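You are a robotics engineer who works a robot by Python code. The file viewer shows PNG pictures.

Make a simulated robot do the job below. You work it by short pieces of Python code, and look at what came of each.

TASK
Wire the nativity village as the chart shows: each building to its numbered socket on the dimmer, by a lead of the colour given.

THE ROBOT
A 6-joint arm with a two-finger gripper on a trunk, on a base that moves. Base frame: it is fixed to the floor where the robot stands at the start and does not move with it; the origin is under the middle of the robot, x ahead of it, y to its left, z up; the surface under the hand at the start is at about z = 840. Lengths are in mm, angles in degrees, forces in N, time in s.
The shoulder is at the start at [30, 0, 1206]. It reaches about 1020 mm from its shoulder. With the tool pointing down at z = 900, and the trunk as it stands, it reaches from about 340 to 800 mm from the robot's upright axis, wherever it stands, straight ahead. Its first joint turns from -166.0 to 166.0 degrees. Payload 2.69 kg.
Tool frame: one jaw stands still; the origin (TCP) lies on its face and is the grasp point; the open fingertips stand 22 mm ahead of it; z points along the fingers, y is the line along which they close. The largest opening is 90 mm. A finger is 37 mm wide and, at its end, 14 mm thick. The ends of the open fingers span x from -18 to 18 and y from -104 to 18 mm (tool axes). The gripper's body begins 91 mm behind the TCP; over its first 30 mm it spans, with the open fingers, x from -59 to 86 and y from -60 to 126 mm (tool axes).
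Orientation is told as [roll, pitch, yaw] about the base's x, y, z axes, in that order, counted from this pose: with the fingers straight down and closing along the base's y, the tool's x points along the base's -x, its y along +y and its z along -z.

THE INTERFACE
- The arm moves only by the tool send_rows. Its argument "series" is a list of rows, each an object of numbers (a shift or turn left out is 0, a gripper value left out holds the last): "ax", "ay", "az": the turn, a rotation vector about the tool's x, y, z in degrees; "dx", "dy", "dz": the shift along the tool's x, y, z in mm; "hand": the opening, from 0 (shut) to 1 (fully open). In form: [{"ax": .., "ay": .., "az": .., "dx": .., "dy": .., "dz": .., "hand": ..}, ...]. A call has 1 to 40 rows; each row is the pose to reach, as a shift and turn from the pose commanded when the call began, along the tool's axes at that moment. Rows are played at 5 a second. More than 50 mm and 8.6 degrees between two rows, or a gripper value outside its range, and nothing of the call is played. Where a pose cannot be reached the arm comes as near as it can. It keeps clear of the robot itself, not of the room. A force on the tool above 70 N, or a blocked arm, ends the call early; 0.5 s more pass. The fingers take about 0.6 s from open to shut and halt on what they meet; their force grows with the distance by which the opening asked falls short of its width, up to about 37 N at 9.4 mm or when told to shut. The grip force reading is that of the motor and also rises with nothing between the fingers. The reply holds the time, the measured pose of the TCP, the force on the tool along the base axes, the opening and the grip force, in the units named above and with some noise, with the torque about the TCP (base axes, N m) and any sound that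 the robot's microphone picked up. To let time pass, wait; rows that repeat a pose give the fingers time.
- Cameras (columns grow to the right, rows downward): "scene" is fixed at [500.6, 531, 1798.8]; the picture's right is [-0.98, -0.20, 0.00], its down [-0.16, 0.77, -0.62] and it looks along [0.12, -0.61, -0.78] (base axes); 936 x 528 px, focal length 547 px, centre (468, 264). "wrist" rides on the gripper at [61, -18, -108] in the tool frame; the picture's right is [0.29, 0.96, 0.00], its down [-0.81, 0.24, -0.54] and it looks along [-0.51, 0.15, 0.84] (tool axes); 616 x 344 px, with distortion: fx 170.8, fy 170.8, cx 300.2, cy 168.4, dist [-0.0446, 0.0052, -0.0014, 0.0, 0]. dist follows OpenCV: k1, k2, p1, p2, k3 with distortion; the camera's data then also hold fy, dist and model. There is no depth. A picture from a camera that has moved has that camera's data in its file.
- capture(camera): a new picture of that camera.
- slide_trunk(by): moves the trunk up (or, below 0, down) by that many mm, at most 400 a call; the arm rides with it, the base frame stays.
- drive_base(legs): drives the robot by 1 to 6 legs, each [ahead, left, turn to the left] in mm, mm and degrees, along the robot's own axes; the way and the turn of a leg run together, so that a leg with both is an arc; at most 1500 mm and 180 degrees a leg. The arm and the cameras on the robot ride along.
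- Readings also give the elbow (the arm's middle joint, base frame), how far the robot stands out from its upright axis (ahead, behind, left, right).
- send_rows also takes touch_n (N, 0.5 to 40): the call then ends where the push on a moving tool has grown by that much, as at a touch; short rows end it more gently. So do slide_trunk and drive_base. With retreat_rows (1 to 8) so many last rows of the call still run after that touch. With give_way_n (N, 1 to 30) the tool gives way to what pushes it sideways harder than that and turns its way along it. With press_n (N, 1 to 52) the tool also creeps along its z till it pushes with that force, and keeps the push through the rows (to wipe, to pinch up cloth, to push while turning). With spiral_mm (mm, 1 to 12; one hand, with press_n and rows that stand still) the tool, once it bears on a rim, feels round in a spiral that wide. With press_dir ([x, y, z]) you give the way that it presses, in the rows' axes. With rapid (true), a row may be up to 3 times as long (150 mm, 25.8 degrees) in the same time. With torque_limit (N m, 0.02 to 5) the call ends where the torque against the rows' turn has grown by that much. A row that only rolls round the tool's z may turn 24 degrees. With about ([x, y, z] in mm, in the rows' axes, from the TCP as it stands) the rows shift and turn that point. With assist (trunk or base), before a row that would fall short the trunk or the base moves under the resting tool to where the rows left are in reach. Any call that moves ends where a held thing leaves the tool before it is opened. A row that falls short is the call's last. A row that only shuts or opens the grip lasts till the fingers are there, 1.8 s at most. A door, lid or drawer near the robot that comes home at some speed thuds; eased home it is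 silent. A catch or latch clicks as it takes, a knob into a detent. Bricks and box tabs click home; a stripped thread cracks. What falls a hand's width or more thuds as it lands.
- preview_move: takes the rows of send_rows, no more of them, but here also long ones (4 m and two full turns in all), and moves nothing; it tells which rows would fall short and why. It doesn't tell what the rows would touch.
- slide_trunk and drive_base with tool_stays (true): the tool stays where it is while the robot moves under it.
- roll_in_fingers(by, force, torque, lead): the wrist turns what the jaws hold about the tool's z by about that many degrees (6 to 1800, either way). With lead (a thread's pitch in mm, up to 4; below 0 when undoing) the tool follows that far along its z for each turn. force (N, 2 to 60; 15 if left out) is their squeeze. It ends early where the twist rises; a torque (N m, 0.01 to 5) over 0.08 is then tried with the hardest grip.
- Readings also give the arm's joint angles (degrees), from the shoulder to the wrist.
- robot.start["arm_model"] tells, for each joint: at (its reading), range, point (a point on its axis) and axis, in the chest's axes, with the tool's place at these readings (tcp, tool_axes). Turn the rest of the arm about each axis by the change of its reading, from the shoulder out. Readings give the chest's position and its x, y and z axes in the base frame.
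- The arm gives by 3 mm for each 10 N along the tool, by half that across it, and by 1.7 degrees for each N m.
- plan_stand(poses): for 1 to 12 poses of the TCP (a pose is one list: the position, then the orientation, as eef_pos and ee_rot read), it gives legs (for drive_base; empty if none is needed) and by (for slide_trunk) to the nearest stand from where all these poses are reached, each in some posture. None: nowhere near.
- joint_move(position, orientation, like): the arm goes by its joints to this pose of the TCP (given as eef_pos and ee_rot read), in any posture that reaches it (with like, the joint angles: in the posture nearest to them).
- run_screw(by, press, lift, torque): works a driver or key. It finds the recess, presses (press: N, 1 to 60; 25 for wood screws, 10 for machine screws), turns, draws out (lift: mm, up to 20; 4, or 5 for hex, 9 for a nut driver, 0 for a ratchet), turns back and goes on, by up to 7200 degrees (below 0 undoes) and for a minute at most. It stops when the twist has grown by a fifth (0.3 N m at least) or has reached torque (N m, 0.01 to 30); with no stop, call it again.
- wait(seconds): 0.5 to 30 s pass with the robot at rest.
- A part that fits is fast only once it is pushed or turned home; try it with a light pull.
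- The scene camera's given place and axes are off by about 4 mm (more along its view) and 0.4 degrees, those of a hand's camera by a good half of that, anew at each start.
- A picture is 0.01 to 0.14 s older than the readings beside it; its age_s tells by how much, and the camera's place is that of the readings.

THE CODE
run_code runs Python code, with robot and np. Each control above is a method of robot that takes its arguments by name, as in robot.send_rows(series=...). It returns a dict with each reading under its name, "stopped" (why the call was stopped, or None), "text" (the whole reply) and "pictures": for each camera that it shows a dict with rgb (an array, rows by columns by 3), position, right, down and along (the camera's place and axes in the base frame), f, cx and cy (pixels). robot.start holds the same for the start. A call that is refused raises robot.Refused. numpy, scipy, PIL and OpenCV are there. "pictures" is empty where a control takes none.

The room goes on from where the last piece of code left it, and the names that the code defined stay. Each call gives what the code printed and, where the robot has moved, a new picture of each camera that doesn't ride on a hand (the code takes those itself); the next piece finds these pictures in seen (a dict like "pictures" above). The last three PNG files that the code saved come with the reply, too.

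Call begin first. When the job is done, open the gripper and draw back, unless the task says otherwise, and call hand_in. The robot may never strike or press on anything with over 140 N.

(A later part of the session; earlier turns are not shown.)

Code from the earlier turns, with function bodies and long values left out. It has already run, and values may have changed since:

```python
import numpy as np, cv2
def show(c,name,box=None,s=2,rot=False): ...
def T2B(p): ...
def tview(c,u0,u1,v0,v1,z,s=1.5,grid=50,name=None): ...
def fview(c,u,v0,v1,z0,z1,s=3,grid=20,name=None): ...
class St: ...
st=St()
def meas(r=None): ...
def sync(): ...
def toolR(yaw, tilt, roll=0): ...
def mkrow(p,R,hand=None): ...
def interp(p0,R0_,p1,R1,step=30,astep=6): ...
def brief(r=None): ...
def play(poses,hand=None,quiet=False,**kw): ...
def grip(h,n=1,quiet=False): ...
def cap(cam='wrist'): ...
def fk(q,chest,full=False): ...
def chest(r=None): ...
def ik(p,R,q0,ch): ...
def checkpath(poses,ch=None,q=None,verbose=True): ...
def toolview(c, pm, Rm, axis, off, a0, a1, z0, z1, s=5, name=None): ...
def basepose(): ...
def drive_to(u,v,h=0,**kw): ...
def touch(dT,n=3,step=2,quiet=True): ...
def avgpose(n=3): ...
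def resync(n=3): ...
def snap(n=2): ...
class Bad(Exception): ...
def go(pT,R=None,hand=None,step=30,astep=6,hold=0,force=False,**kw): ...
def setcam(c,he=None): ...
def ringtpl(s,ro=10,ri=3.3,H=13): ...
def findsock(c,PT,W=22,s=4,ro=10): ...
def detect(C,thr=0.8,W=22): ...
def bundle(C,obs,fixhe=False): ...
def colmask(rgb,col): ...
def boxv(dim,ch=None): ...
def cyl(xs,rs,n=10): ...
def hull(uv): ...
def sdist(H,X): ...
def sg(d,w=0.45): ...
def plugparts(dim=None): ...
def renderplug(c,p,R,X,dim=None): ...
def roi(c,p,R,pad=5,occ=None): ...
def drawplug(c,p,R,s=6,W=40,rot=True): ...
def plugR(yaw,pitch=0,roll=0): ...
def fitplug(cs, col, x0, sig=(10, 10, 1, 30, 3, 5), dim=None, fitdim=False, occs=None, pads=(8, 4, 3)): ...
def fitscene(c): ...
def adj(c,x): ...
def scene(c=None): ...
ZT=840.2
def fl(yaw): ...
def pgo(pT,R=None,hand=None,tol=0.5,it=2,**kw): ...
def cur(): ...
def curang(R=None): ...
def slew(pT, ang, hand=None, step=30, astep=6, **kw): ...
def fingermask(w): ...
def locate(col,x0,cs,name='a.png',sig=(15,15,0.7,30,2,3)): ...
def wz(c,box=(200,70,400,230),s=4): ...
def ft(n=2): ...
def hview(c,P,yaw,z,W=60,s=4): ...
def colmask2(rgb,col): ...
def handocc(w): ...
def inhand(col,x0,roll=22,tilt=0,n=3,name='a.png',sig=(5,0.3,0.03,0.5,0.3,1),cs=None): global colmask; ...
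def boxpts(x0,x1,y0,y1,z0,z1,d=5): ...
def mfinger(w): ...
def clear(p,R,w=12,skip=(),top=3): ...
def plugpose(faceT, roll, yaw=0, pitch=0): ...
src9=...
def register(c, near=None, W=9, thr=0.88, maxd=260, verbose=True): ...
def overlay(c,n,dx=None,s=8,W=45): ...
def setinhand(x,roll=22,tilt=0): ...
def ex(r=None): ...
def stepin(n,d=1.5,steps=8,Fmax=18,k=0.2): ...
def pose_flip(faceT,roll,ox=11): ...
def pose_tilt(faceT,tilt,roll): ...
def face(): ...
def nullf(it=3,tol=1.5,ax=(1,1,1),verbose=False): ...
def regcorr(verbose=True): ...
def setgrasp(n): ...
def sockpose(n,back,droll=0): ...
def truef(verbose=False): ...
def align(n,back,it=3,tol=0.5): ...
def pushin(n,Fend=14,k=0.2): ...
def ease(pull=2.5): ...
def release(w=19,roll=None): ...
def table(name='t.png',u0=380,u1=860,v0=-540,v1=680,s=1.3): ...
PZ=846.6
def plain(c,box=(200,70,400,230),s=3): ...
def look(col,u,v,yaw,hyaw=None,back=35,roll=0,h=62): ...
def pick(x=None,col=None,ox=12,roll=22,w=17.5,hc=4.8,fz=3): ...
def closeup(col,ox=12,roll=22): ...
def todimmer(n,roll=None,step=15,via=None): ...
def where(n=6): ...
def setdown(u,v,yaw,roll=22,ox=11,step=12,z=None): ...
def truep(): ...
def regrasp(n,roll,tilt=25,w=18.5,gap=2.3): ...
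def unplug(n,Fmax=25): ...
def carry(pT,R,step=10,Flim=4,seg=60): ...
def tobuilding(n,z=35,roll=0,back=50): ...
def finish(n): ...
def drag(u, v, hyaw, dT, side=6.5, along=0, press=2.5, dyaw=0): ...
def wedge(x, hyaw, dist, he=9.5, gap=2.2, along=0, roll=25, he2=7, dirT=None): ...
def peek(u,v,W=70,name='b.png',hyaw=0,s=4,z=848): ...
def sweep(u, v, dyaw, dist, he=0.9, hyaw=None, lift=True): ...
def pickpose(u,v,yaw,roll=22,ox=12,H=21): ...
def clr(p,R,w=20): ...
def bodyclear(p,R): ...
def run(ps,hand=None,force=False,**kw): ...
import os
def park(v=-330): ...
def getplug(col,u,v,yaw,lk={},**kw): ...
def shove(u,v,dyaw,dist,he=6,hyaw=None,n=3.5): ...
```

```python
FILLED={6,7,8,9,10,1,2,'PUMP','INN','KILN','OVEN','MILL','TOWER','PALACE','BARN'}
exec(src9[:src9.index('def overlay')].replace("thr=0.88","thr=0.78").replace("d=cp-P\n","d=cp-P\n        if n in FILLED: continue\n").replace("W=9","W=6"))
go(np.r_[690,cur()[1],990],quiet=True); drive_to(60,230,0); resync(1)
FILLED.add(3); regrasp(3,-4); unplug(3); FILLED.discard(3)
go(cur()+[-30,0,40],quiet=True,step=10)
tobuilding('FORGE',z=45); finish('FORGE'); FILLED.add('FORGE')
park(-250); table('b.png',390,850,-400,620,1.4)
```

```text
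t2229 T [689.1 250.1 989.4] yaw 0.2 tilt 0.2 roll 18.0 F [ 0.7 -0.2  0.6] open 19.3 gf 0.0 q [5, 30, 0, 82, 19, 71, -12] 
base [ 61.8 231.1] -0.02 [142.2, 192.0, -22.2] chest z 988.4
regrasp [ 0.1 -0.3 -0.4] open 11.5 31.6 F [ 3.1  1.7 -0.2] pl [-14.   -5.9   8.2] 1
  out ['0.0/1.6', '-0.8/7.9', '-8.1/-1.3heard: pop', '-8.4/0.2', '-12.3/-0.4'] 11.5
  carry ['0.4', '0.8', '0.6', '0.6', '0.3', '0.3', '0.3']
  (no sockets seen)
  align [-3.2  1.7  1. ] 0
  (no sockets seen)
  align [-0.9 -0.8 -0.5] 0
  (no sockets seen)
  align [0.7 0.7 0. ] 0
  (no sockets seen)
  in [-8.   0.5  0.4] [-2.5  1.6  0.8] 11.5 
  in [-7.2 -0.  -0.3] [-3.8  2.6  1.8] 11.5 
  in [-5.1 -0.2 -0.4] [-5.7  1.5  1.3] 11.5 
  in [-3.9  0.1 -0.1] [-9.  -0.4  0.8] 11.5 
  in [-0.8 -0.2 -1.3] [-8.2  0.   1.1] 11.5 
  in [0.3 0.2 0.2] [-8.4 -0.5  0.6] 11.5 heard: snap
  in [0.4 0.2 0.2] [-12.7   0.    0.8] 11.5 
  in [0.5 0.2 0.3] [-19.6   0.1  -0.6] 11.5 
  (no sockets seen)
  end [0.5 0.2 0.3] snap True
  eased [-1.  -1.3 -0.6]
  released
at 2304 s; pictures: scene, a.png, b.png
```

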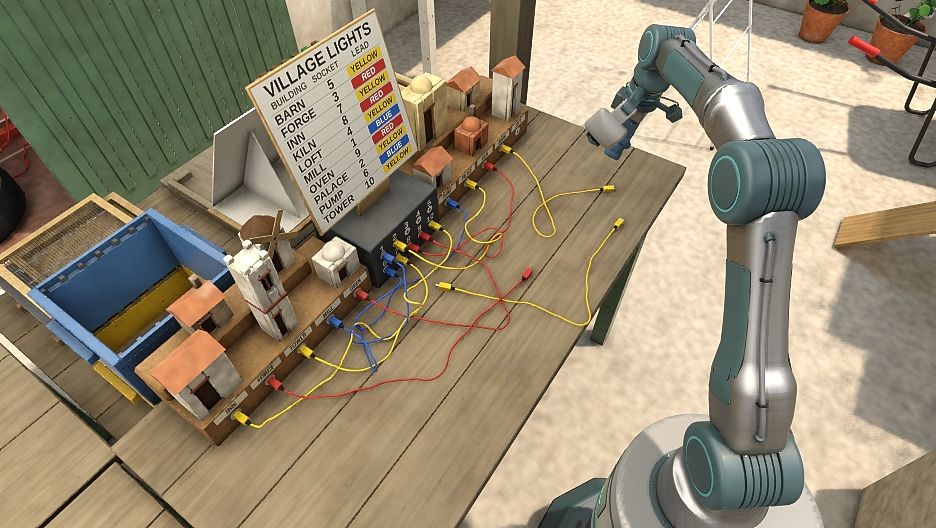

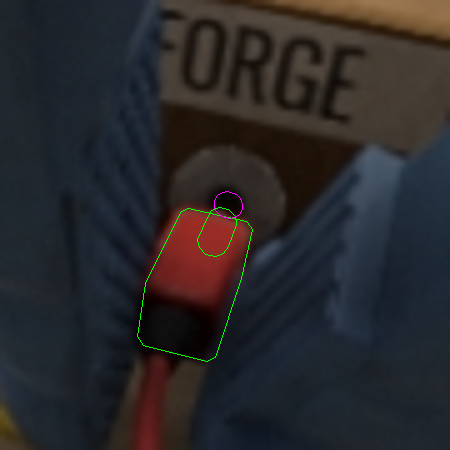

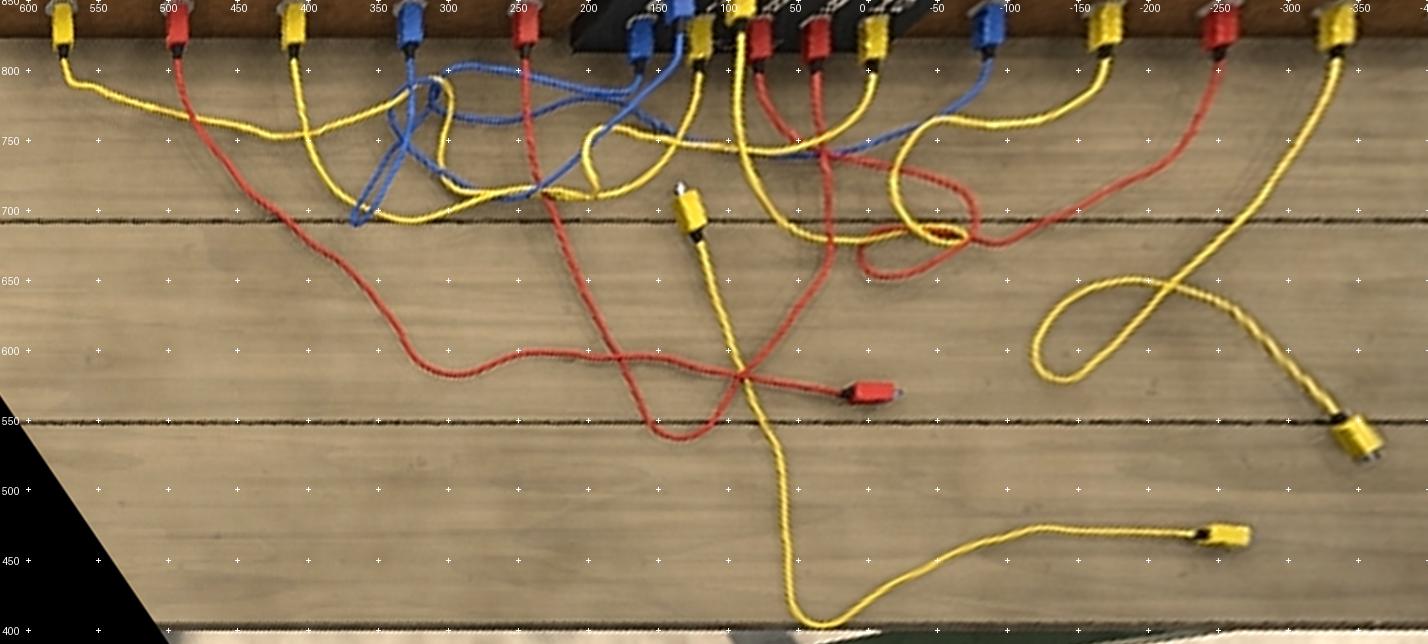

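```python
slew([560,100,1000],(0,0,0),quiet=True); drive_to(60,120,0); resync(1)
getplug('R',570,-2,-90); os.rename('a.png','p.png')
go(cur()+[0,0,70],quiet=True,step=10)
slew([620,150,990],(-70,0,20),step=15,astep=5,quiet=True)
slew([700,260,990],(-50,0,18),step=15,astep=5,quiet=True)
slew([745,150,985],(-10,0,18),step=12,astep=5,quiet=True); print(ft(1)[0])
todimmer(3,roll=18); print(ft(1)[0]); finish(3); FILLED.add(3)
park(-350); table('b.png',390,850,-400,620,1.4)
```

```text
t2310 T [560.5  -7.4 999.4] yaw -0.1 tilt -0.1 roll 0.0 F [ 0.3 -0.2  0.5] open 19.1 gf 0.0 q [16, 14, 0, 103, 0, 63, -15] 
base [ 59.  123.1] -0.02 [98.1, 92.0, -22.9] chest z 988.0
plug [568.1   0.3 846.6 -90.8   0.   -0. ] e 0.12
plug [568.8   2.2 846.6 -91.4   0.    0. ] e 0.10
  rel 12.0 -3.4 h 39.1
  down H 24.6 [-0.5 -0.7  0.5]
  closed H 21.4 open 12.1 gf 37.3 [1.1 0.7 2.5] [1.2 0.4 2.7]
  lifted open 12.1 
in hand [  9.7  -2.6 -14.   -0.    0.    0.1] e 0.20
in hand [  9.9  -2.3 -14.3  -0.    0.4   1.8] e 0.19
[-0.10037383 -0.22632961 -0.24      ]
t2339 T [741.1 103.7 944.6] yaw 0.0 tilt -0.0 roll 17.7 F [-0.3  0.1 -0.2] open 12.1 gf 37.3 q [8, 41, 0, 70, 18, 72, -14] 
   >> joints allow a turn about the tool's z of: [180.0, -150.0]
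  align [-2.7 -0.6 -1.1] 1
  align [ 0.5 -0.4 -0.7] 1
  align [-0.6  0.1  0.3] 1
[ 0.08106243  0.27244978 -0.31      ]
  in [-9.1 -0.1  1.1] [-1.6 -1.4 -0.3] 11.8 
  in [-7.5 -1.4 -2.1] [-3.5 -0.9 -1.9] 11.8 
  in [-7.2 -1.2 -0.9] [-5.6 -1.6  1.1] 11.8 
  in [-6.1 -0.  -2.4] [-7.7 -0.8 -0.9] 11.8 
  in [-4.6 -0.6 -0.8] [-7.7 -0.8 -0.8] 11.8 
  in [-2.  -1.1 -0.5] [-9.6 -1.4  0.3] 11.8 heard: snap
  in [-2.  -1.1 -0.6] [-14.4  -1.6   1.5] 11.8 
  (no sockets seen)
  end [-2.  -1.1 -0.6] snap True
  eased [ 3.3  1.4 -1.3]
  released
at 2369 s; pictures: scene, p.png, a.png, b.png
```

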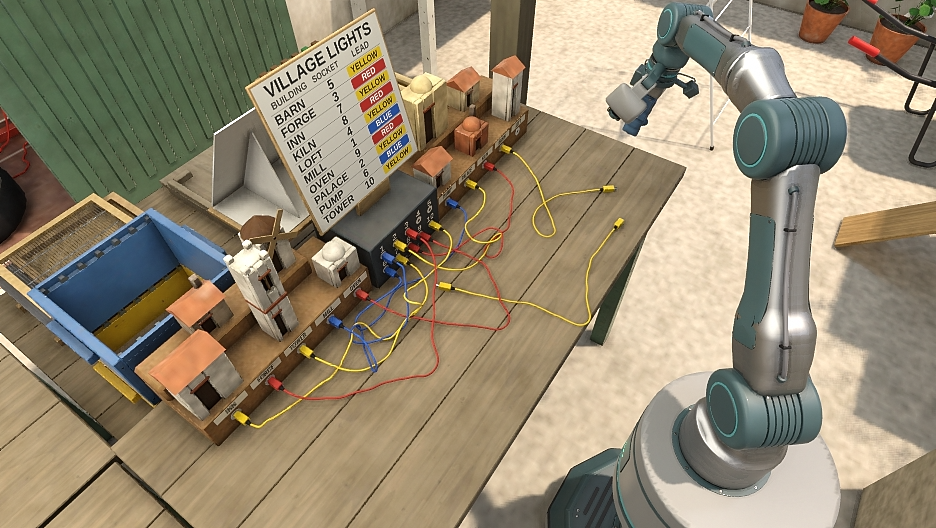

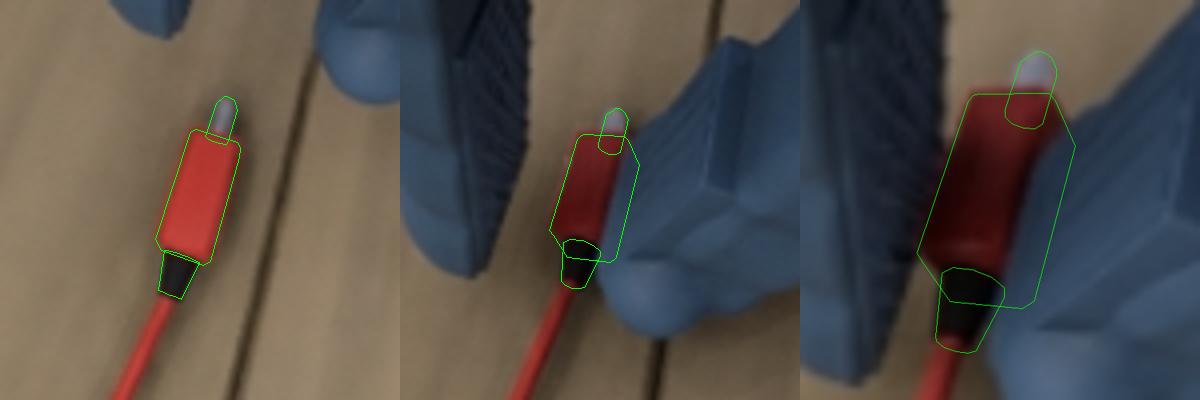

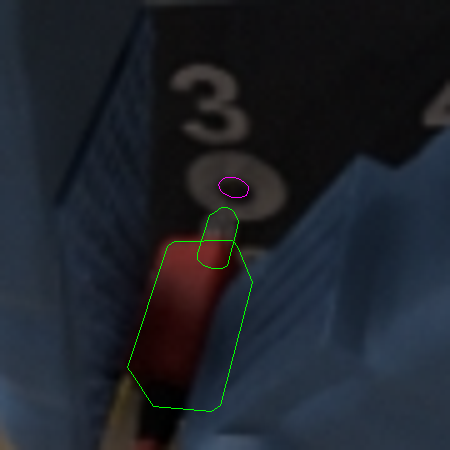

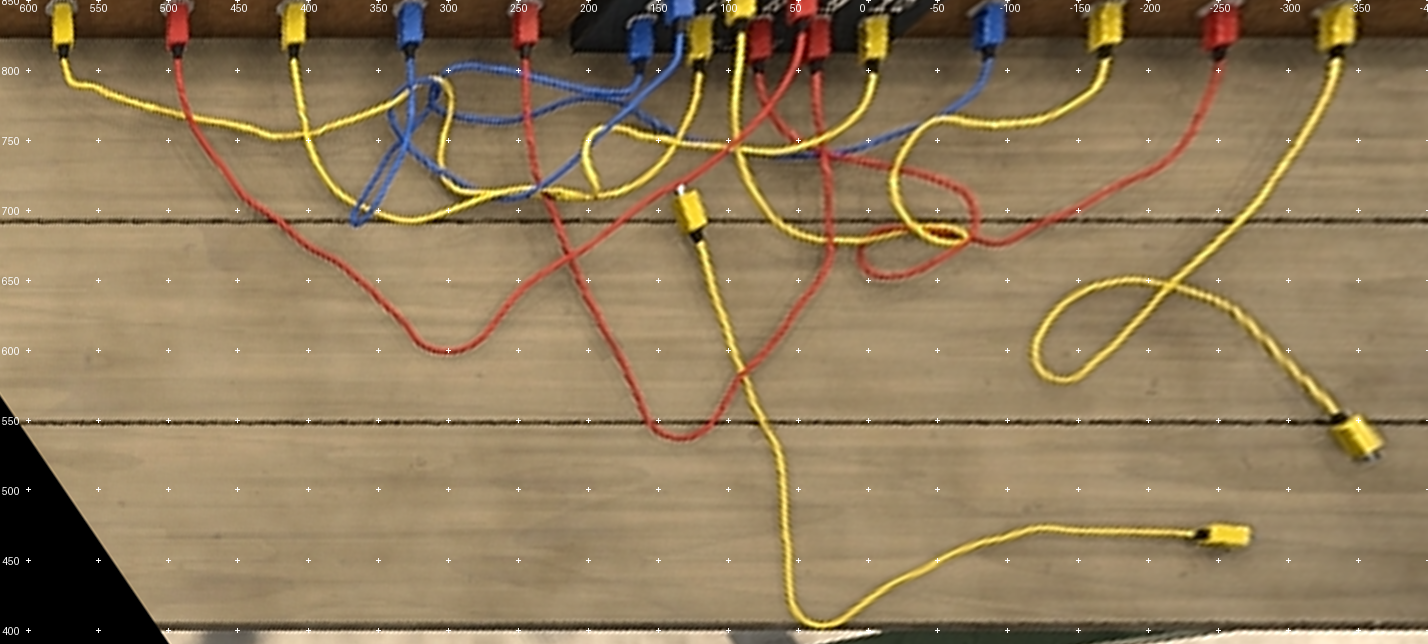

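```python
slew([560,60,1000],(0,0,0),quiet=True); drive_to(60,-150,0); resync(1)
getplug('Y',468,-255,-90); os.rename('a.png','p.png')
go(cur()+[0,0,60],quiet=True,step=10)
slew([600,-200,960],(-50,0,20),step=15,astep=5,quiet=True)
slew([690,-20,975],(-10,0,18),step=15,astep=5,quiet=True); print(ft(1)[0])
todimmer(4,roll=18); print(ft(1)[0]); finish(4)
FILLED.add(4); regrasp(4,-4); unplug(4); FILLED.discard(4)
go(cur()+[-15,0,15],quiet=True,step=10)
tobuilding('LOFT',z=30)
show(st.c,'b.png',rot=True,s=1.6)
```

```text
t2375 T [ 559.5 -215.2  999.4] yaw -0.1 tilt -0.2 roll -0.0 F [0.6 0.4 0.4] open 19.1 gf 0.0 q [8, 12, 0, 105, 0, 62, -8] 
base [  60.  -151.1] -0.09 [-5.5, -163.6, -23.0] chest z 988.5
plug [ 467.  -252.   846.6  -96.    -0.    -0. ] e 0.24
plug [ 466.5 -250.   846.6  -97.1    0.     0. ] e 0.09
  rel 10.8 -4.4 h 37.1
  down H 23.6 [-0.3  1.2  1.2]
  closed H 21.9 open 11.4 gf 34.6 [-0.9  1.4  3.5] [ 0.3 -0.   0.4]
  lifted open 11.4 
in hand [  9.7  -3.2 -14.   -0.   -0.    0.1] e 0.22
in hand [  9.9  -2.9 -14.4  -0.   -1.6  -0.5] e 0.21
[-0.13127207 -0.15253735 -0.02      ]
t2403 T [743.7  62.5 943.9] yaw -0.1 tilt 0.3 roll 17.9 F [ 0.5 -0.8  0.2] open 11.4 gf 34.8 q [-12, 42, 0, 68, 19, 66, 5] 
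   >> joints allow a turn about the tool's z of: [160.0, -170.0]
  align [-2.9 -0.8  0. ] 1
  align [-0.3 -0.5  0.2] 1
[ 0.22801082  0.25809119 -0.27      ]
  in [-9.5 -1.5  0.7] [-2.5 -0.4 -0.8] 11.4 
  in [-8.2 -1.2 -0.2] [-4.5 -0.3 -0.9] 11.4 
  in [-6.1 -0.9  1.6] [-7.2 -1.7  1.2] 11.4 
  in [-3.2 -1.4  0.2] [-7.6  0.4  1. ] 11.4 
  in [-2.3 -1.3  1.3] [-7.6 -0.4 -0.6] 11.4 heard: snap
  in [-1.9 -2.2  0.9] [-11.4   0.1  -0.7] 11.4 
  in [-1.8 -2.1  0.9] [-17.3  -1.6   0.2] 11.4 
  (no sockets seen)
  end [-1.8 -2.1  0.9] snap True
  eased [ 1.6  0.9 -1.5]
  released 
  (no sockets seen)
  (no sockets seen)
  (no sockets seen)
  (no sockets seen)
regrasp [ 1.3 -0.7 -0.1] open 11.4 32.9 F [-2.1  0.5 -0.2] pl [-12.7  -5.4   8. ] 0
  out ['-0.3/8.0', '-3.9/7.5', '-10.5/-0.5heard: pop'] 11.4
  carry ['0.4', '0.4', '0.3', '0.4', '0.3', '0.3', '0.6', '0.1']
  (no sockets seen)
  align [-3.2 -0.4  0.8] 0
  (no sockets seen)
  align [-1.  -1.5  1.9] 0
  (no sockets seen)
  align [-0.  1.  0.] 0
at 2473 s; pictures: scene, p.png, a.png, b.png
```

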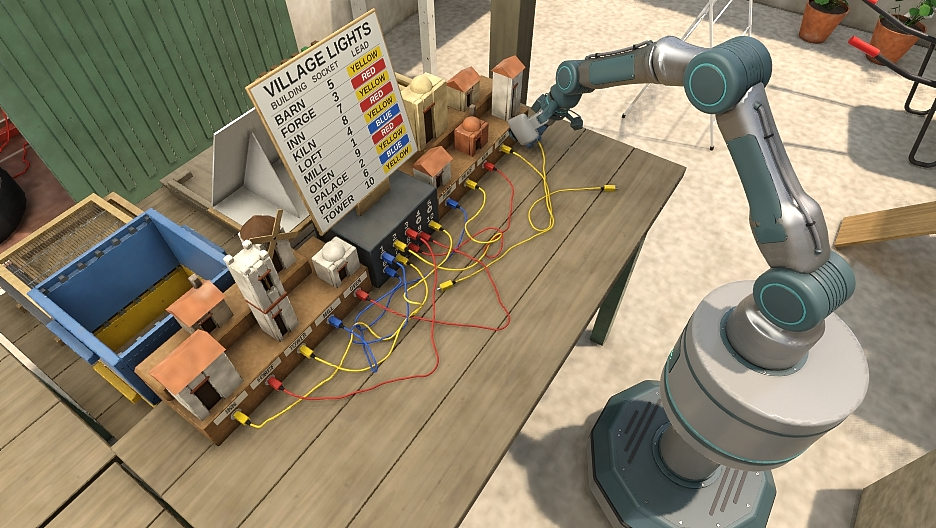

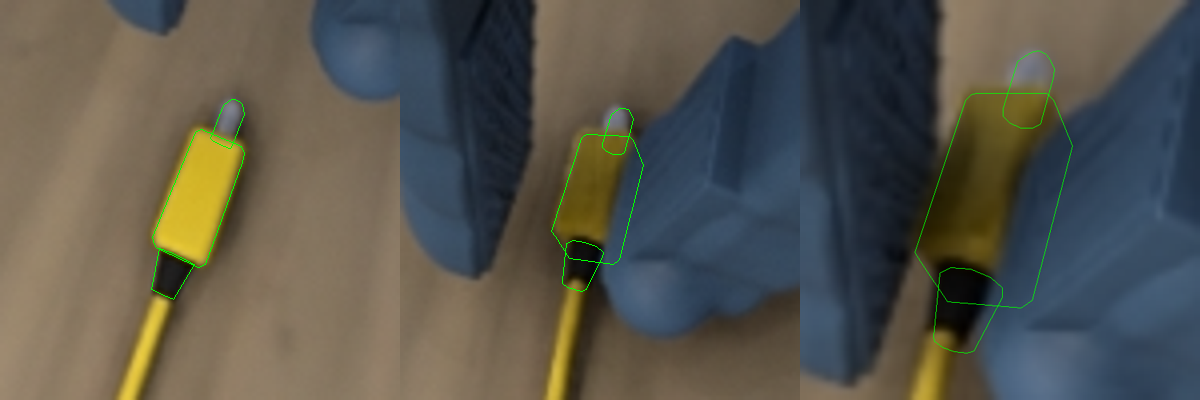

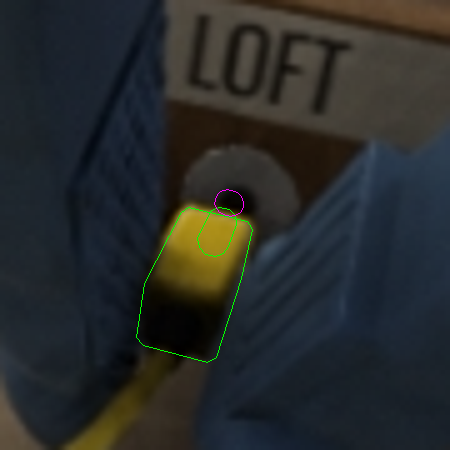

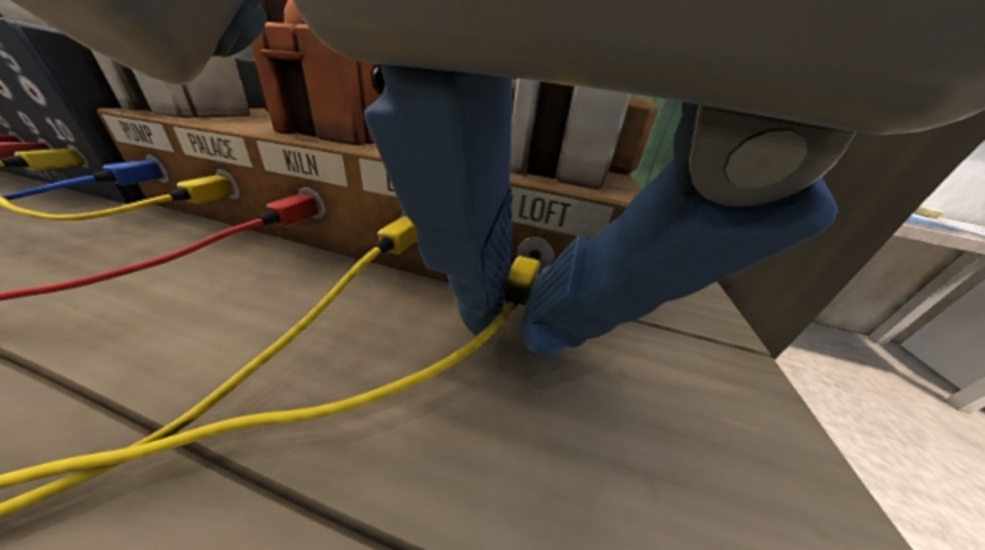

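```python
go(cur()+[0,-1.4,0],quiet=True); finish('LOFT'); FILLED.add('LOFT')
go(np.r_[690,cur()[1],960],quiet=True); slew([600,-100,1000],(0,0,0),quiet=True); drive_to(60,0,0); resync(1)
slew([680,105,945],(30,0,0),quiet=True,hand=0.6); c=setcam(snap(1)); show(c,'a.png',rot=True,s=2)
tview(c,620,760,20,200,848,4,name='b.png',grid=20)
```

```text
(no sockets seen)
  in [-9.6 -2.8  1.4] [-2.4  3.6  0.7] 11.4 
  in [-7.6 -1.5 -0.1] [-3.8  1.9  1.6] 11.4 
  in [-5.9 -1.6  0.6] [-5.4  1.9  0.1] 11.4 
  in [-5.6 -0.5  0.4] [-10.    1.4  -0.5] 11.4 
  in [-3.5 -0.5  0.7] [-8.   1.   0.9] 11.4 
  in [-1.2 -1.7  1.5] [-7.6  0.7 -0. ] 11.4 heard: snap
  in [-0.1 -1.7  0.4] [-12.6   0.1   1.7] 11.4 
  in [-0.  -1.7  0.3] [-17.    0.    1.1] 11.4 
  (no sockets seen)
  end [-0.  -1.7  0.3] snap True
  eased [ 2.6 -0.8 -1.5]
  released 
t2500 T [ 602.4   52.1 1000.6] yaw -0.2 tilt 0.2 roll -0.2 F [-0.3  0.5  0.2] open 18.8 gf 0.1 q [-6, 17, 0, 98, 0, 64, 6] 
base [59. -0.] -0.09 [50.9, -20.3, -22.8] chest z 989.1
at 2503 s; pictures: scene, a.png, b.png
```

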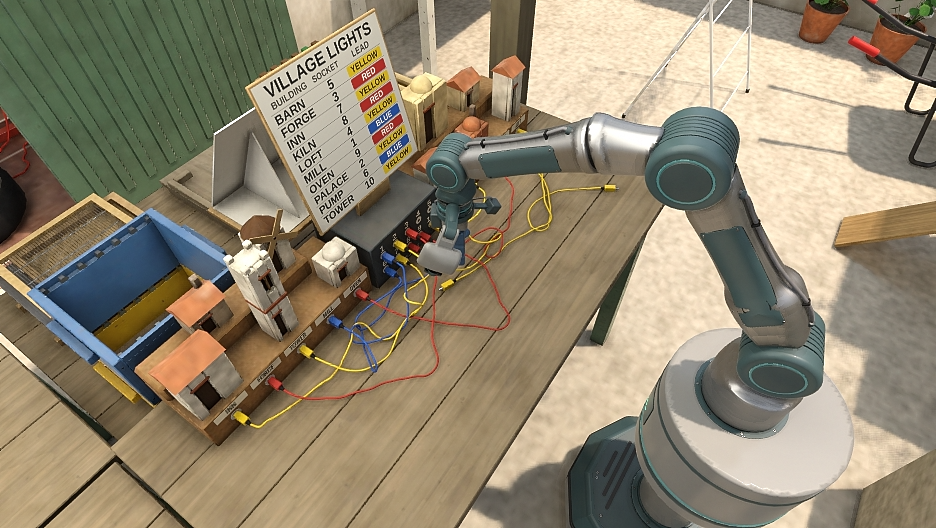

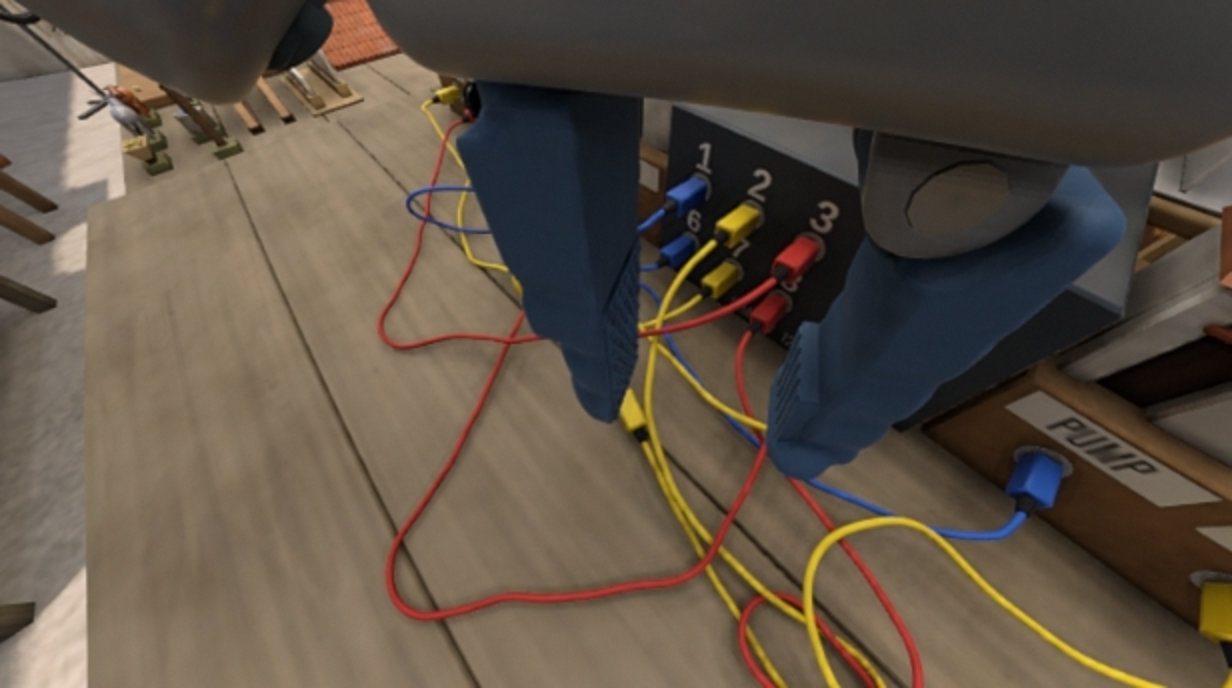

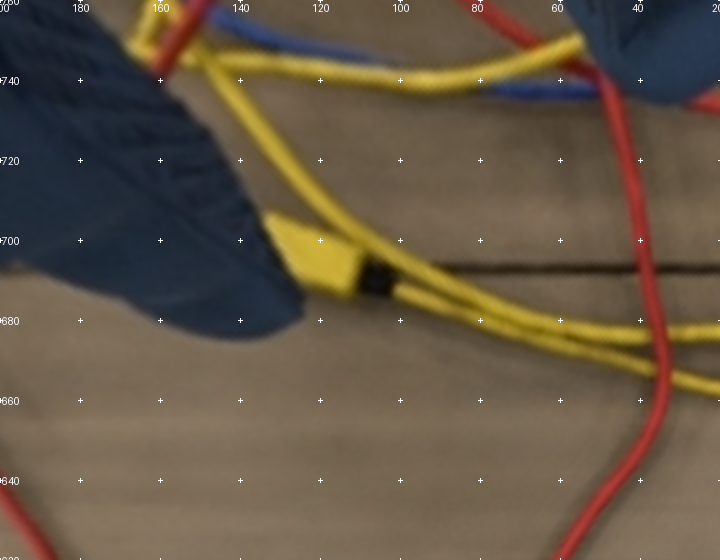

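```python
slew([705,150,948],(10,0,0),quiet=True,hand=0.9); c2=setcam(snap(2))
slew([690,110,948],(-40,0,10),quiet=True,hand=0.9); c3=setcam(snap(2))
x,e=locate('Y',[696.5,122.5,PZ,70,0,0],[c2,c3],sig=(5,5,0.01,10,.03,.03),name='a.png')
print(bodyclear(*pickpose(x[0],x[1],x[3]-180,22,ox=0)))
```

```text
plug [695.3 121.2 846.6  71.3  -0.    0. ] e 0.21
(99, '', '')
at 2509 s; pictures: scene, a.png
```

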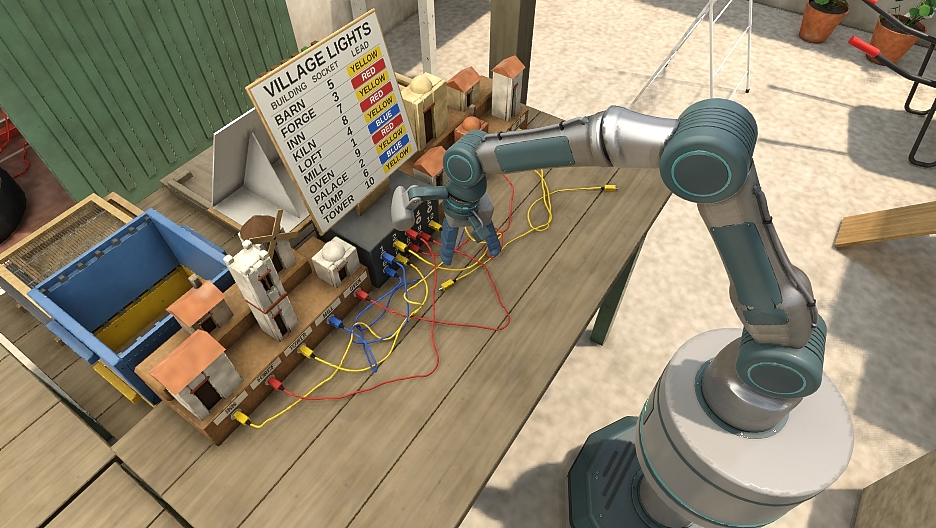

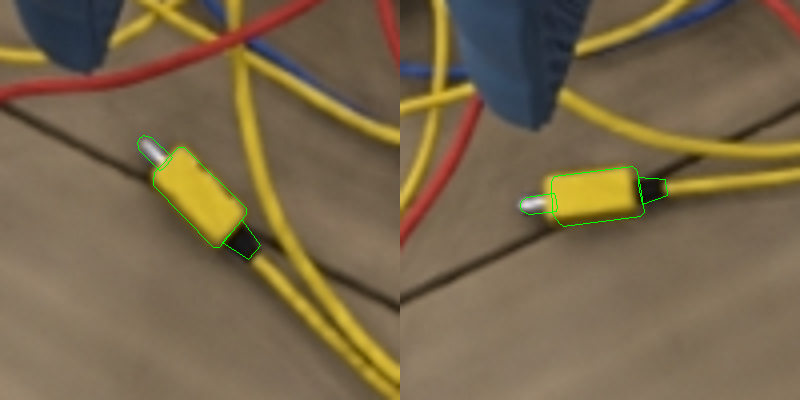

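```python
import inspect
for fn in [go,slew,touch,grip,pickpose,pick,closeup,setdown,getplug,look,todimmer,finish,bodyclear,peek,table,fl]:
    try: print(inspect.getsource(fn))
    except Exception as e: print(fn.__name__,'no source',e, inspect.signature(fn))
print(cur(), x)
table('a.png',420,900,-450,450,1.5)
```

```text
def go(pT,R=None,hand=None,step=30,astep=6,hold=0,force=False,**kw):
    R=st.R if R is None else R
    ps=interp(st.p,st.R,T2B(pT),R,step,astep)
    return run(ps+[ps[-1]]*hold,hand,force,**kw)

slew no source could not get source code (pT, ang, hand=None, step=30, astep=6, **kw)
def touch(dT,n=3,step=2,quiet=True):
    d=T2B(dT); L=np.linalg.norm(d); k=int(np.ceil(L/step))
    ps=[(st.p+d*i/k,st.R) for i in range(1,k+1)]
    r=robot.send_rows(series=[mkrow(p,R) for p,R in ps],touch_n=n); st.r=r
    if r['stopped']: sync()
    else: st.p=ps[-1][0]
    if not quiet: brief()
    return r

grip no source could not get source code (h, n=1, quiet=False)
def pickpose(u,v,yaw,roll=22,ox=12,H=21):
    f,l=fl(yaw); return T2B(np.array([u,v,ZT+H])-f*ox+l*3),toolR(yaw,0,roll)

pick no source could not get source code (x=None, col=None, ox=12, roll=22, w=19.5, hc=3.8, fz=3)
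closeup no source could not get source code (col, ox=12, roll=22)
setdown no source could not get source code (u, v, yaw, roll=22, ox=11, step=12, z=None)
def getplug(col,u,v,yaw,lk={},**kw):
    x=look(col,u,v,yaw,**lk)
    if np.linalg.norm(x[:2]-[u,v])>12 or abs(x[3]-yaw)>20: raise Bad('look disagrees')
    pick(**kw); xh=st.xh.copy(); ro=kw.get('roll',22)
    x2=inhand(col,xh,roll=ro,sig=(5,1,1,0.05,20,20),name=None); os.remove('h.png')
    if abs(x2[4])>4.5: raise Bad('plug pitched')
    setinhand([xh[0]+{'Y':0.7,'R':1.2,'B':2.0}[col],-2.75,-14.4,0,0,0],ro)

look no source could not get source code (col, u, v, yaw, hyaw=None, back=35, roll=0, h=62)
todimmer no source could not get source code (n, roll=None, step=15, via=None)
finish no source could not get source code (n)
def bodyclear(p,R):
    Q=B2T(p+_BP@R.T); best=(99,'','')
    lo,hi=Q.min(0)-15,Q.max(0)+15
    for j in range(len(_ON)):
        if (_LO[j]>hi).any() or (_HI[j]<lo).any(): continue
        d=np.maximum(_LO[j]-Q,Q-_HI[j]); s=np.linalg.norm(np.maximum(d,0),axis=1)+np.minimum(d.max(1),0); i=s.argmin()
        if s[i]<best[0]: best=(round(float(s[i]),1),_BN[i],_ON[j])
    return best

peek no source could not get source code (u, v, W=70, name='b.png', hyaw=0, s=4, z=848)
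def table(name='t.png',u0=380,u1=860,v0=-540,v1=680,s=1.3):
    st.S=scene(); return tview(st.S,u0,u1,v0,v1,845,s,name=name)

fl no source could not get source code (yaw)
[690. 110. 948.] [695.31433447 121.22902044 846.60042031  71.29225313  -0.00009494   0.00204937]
at 2509 s; pictures: a.png
```

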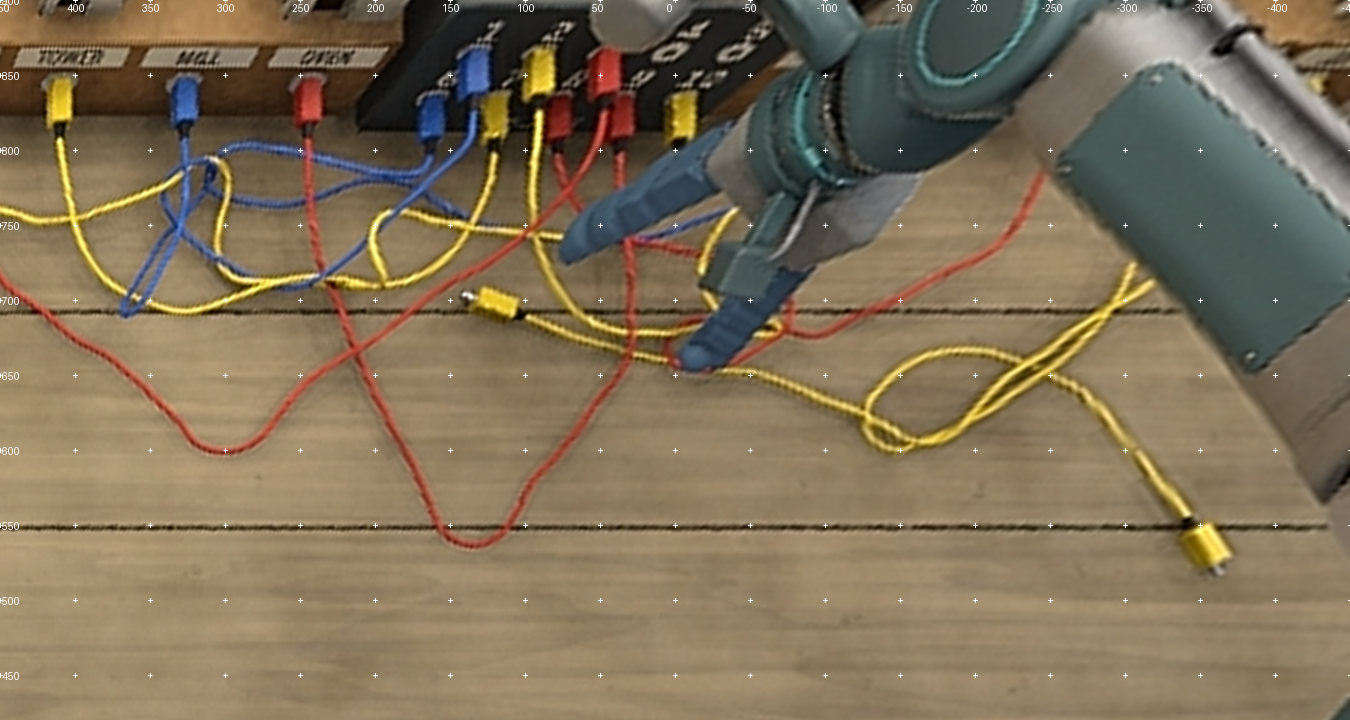

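```python
setcam(snap(1))
print(st.r['text'][:900])
c=snap(2); show(c,'a.png',rot=True,s=2)
hy=x[3]-180
f,l=fl(hy); print(f,l)
for H,du in [(80,-50),(38,-50),(38,0),(24,0)]:
    pT=np.array([x[0]+du,x[1],ZT+H])+l*3.8
    print(H,du,pT,bodyclear(T2B(pT),toolR(hy,0,22)))
import dis
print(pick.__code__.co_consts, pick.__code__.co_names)
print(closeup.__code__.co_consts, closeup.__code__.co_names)
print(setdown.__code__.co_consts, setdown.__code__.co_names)
```

```text
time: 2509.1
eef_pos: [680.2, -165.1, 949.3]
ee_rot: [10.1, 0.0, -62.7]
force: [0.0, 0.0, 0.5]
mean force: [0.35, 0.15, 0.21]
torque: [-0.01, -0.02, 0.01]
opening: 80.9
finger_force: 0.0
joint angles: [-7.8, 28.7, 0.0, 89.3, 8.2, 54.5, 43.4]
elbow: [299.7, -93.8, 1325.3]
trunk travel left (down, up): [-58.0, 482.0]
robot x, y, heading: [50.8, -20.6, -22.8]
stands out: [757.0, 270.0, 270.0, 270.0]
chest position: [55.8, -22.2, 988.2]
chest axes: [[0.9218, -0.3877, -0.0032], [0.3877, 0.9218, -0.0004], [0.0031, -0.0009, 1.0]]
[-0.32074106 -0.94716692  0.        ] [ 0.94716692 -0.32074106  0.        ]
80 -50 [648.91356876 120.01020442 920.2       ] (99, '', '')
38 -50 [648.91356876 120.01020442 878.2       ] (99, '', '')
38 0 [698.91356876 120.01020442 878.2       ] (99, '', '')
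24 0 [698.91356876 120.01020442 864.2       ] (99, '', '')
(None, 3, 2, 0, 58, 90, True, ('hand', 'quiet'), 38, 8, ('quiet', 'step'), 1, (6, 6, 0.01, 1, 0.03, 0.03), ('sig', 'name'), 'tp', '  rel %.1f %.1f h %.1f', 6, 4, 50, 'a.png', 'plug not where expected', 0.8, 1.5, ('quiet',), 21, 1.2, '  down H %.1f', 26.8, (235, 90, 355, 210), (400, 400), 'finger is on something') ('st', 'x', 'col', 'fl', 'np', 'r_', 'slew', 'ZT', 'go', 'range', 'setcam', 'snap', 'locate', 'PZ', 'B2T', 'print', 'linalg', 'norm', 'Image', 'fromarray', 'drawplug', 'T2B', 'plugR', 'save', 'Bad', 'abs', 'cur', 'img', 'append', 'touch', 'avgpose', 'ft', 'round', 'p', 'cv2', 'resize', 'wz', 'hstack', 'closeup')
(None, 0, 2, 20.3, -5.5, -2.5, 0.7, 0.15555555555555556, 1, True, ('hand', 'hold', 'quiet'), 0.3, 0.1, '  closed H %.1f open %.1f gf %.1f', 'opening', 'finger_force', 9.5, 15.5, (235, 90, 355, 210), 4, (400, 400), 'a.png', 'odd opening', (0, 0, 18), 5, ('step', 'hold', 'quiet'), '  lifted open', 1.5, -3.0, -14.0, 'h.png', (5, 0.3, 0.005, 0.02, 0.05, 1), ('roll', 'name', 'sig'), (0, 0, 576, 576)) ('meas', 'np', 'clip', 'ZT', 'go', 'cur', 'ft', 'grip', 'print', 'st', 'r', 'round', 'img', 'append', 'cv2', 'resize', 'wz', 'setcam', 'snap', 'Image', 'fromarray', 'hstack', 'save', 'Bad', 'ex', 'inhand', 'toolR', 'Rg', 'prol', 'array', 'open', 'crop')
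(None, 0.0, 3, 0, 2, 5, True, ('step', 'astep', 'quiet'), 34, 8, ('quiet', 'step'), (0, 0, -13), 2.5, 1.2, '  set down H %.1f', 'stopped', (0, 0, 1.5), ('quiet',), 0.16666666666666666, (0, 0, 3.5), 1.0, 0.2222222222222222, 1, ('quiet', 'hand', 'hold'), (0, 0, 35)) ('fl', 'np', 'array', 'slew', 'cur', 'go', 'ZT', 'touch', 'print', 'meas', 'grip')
at 2510 s; pictures: scene, a.png
```

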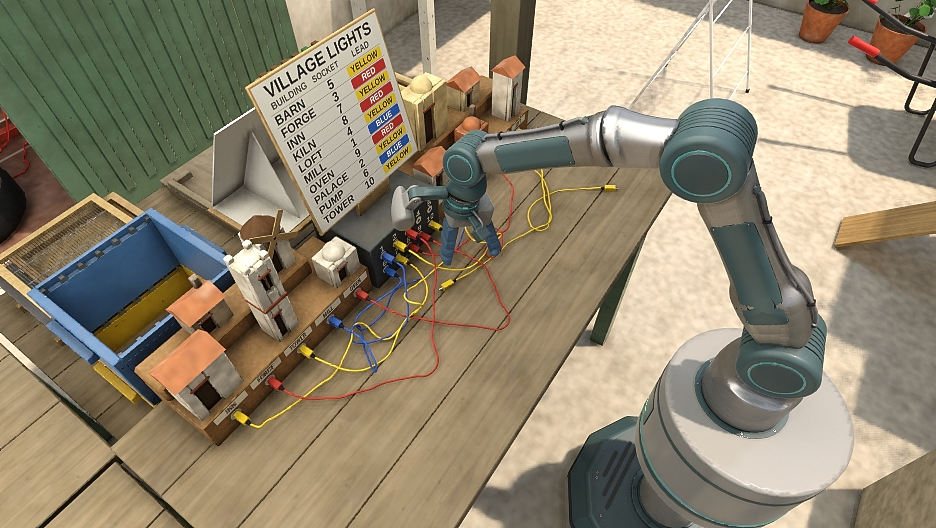

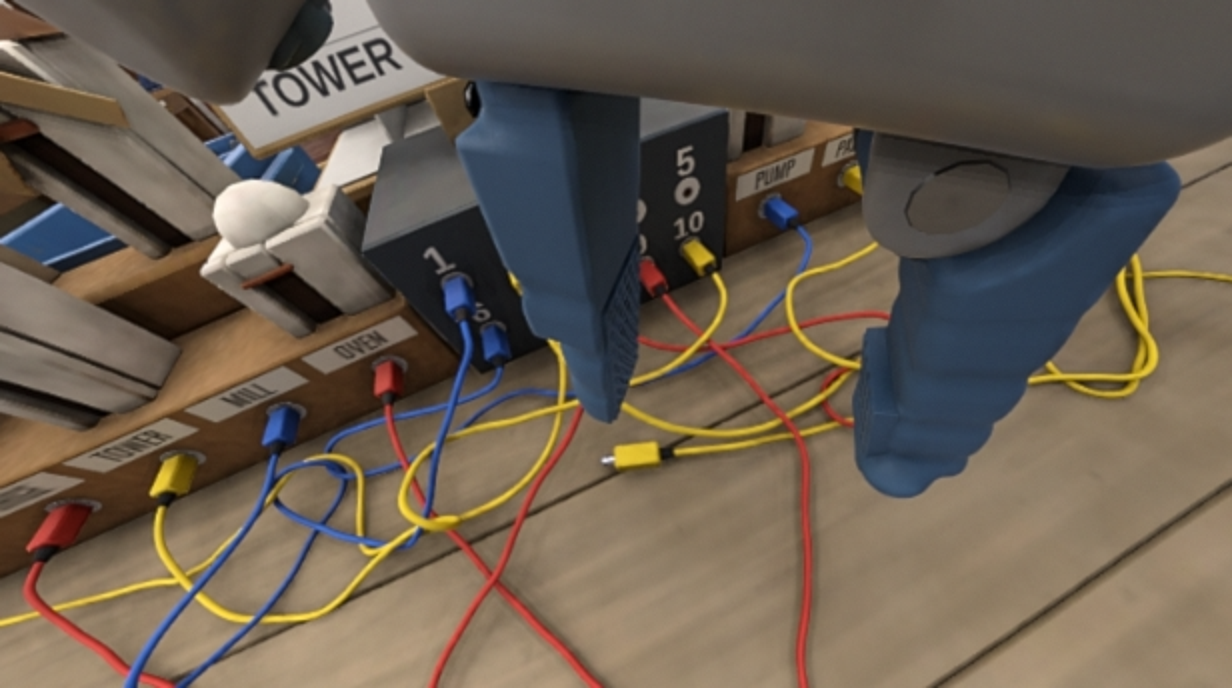

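```python
f,l=fl(hy)
G=np.array([x[0],x[1],0])+l*3.8
P0=G-l*52
slew([650,125,ZT+125],(-60,0,15),hand=0.6,quiet=True)
slew([P0[0],P0[1],ZT+110],(hy,0,22),hand=23/90,quiet=True)
go([P0[0],P0[1],ZT+40],step=10)
c=snap(2); show(c,'a.png',rot=True,s=2)
```

```text
t2516 T [650.2 136.3 881. ] yaw -108.5 tilt 0.0 roll 22.0 F [-0.3 -0.2 -0.4] open 23.0 gf 0.1 q [-19, 25, 0, 109, -27, 30, 149] 
   >> joints allow a turn about the tool's z of: [20.0, -320.0]
at 2517 s; pictures: scene, a.png
```

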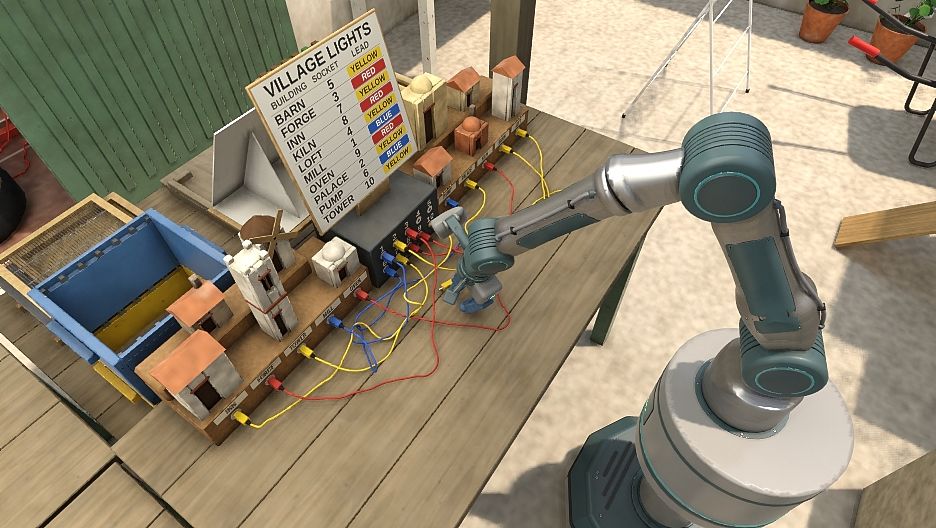

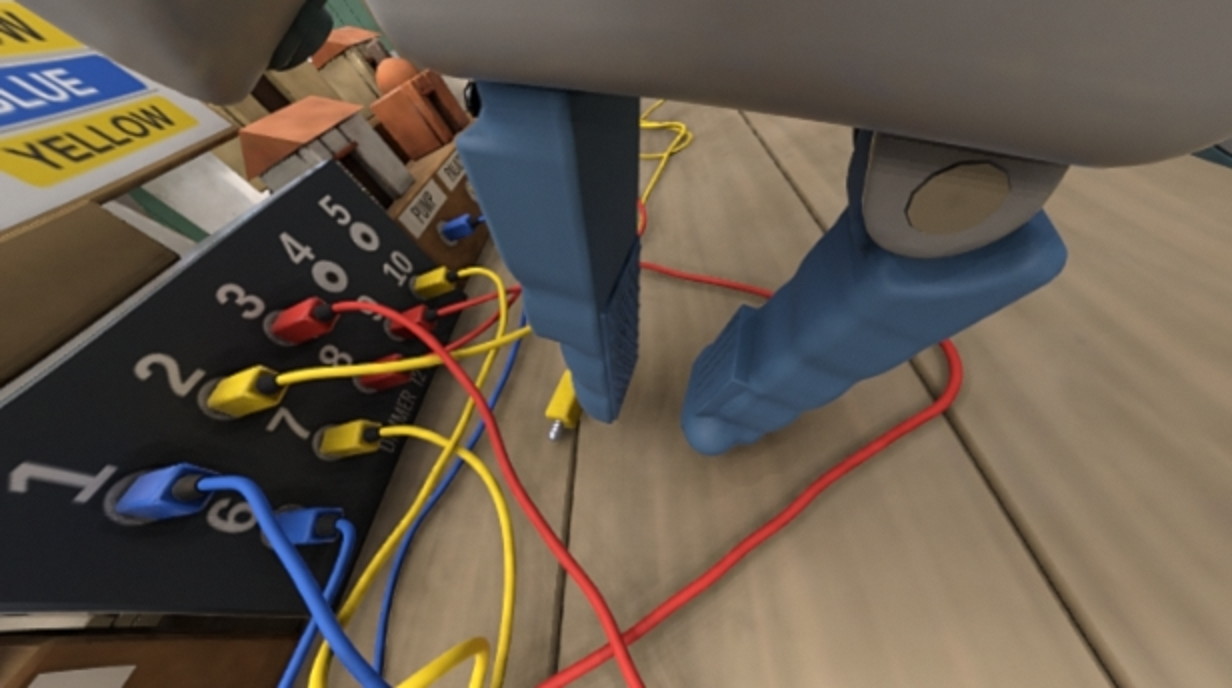

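```python
go([P0[0],P0[1],ZT+38],quiet=True)
r=touch(l*30,n=3,step=4); print(r['stopped'],cur())
c1=snap(1)
r=touch(l*22,n=3,step=4); print(r['stopped'],cur())
c=snap(2); setcam(c); show(c,'a.png',rot=True,s=2)
x2=locate('Y',x,[c],sig=(6,6,0.01,3,0.03,0.03)); print(x2, ft(2))
```

```text
None [678.07589653 127.0665077  878.2       ]
None [698.91356876 120.01020442 878.2       ]
plug [696.9 121.9 846.6  70.5  -0.    0. ] e 0.17
(array([696.88004974, 121.85169592, 846.60065474,  70.52674579,  -0.00066064,   0.00239211]), 0.17100114606676164) (array([-0.04034948,  0.19992979,  0.045     ]), array([ 0.00386228, -0.00922403, -0.02      ]))
at 2523 s; pictures: scene, a.png
```

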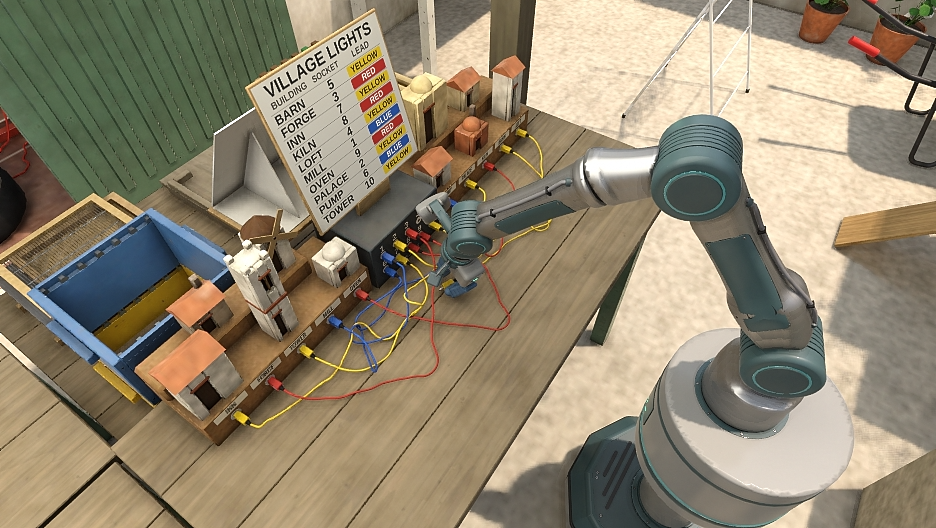

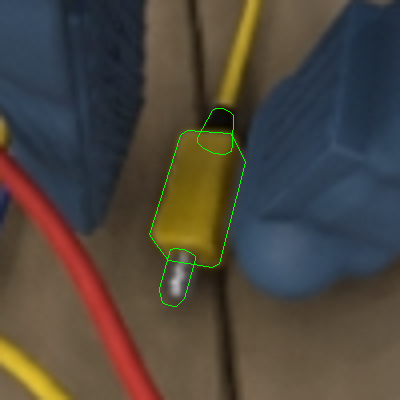

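```python
xx=x2[0]
G=np.array([xx[0],xx[1],ZT+38])+l*3.8
go(G,hand=20.5/90,quiet=True,hold=2)
r=touch([0,0,-17],n=3,step=1.2); print(r['stopped'],cur()[2]-ZT, ft(2))
c=snap(2); show(c,'a.png',rot=True,s=2)
```

```text
stopped in row 14: the force on the tool changed by as much as was asked; the commanded pose now lies on the row's line, as far along as the tool got 24.399999999999977 (array([ 0.1678956 , -0.33624555,  1.83      ]), array([0.02455956, 0.03196605, 0.015     ]))
at 2529 s; pictures: scene, a.png
```

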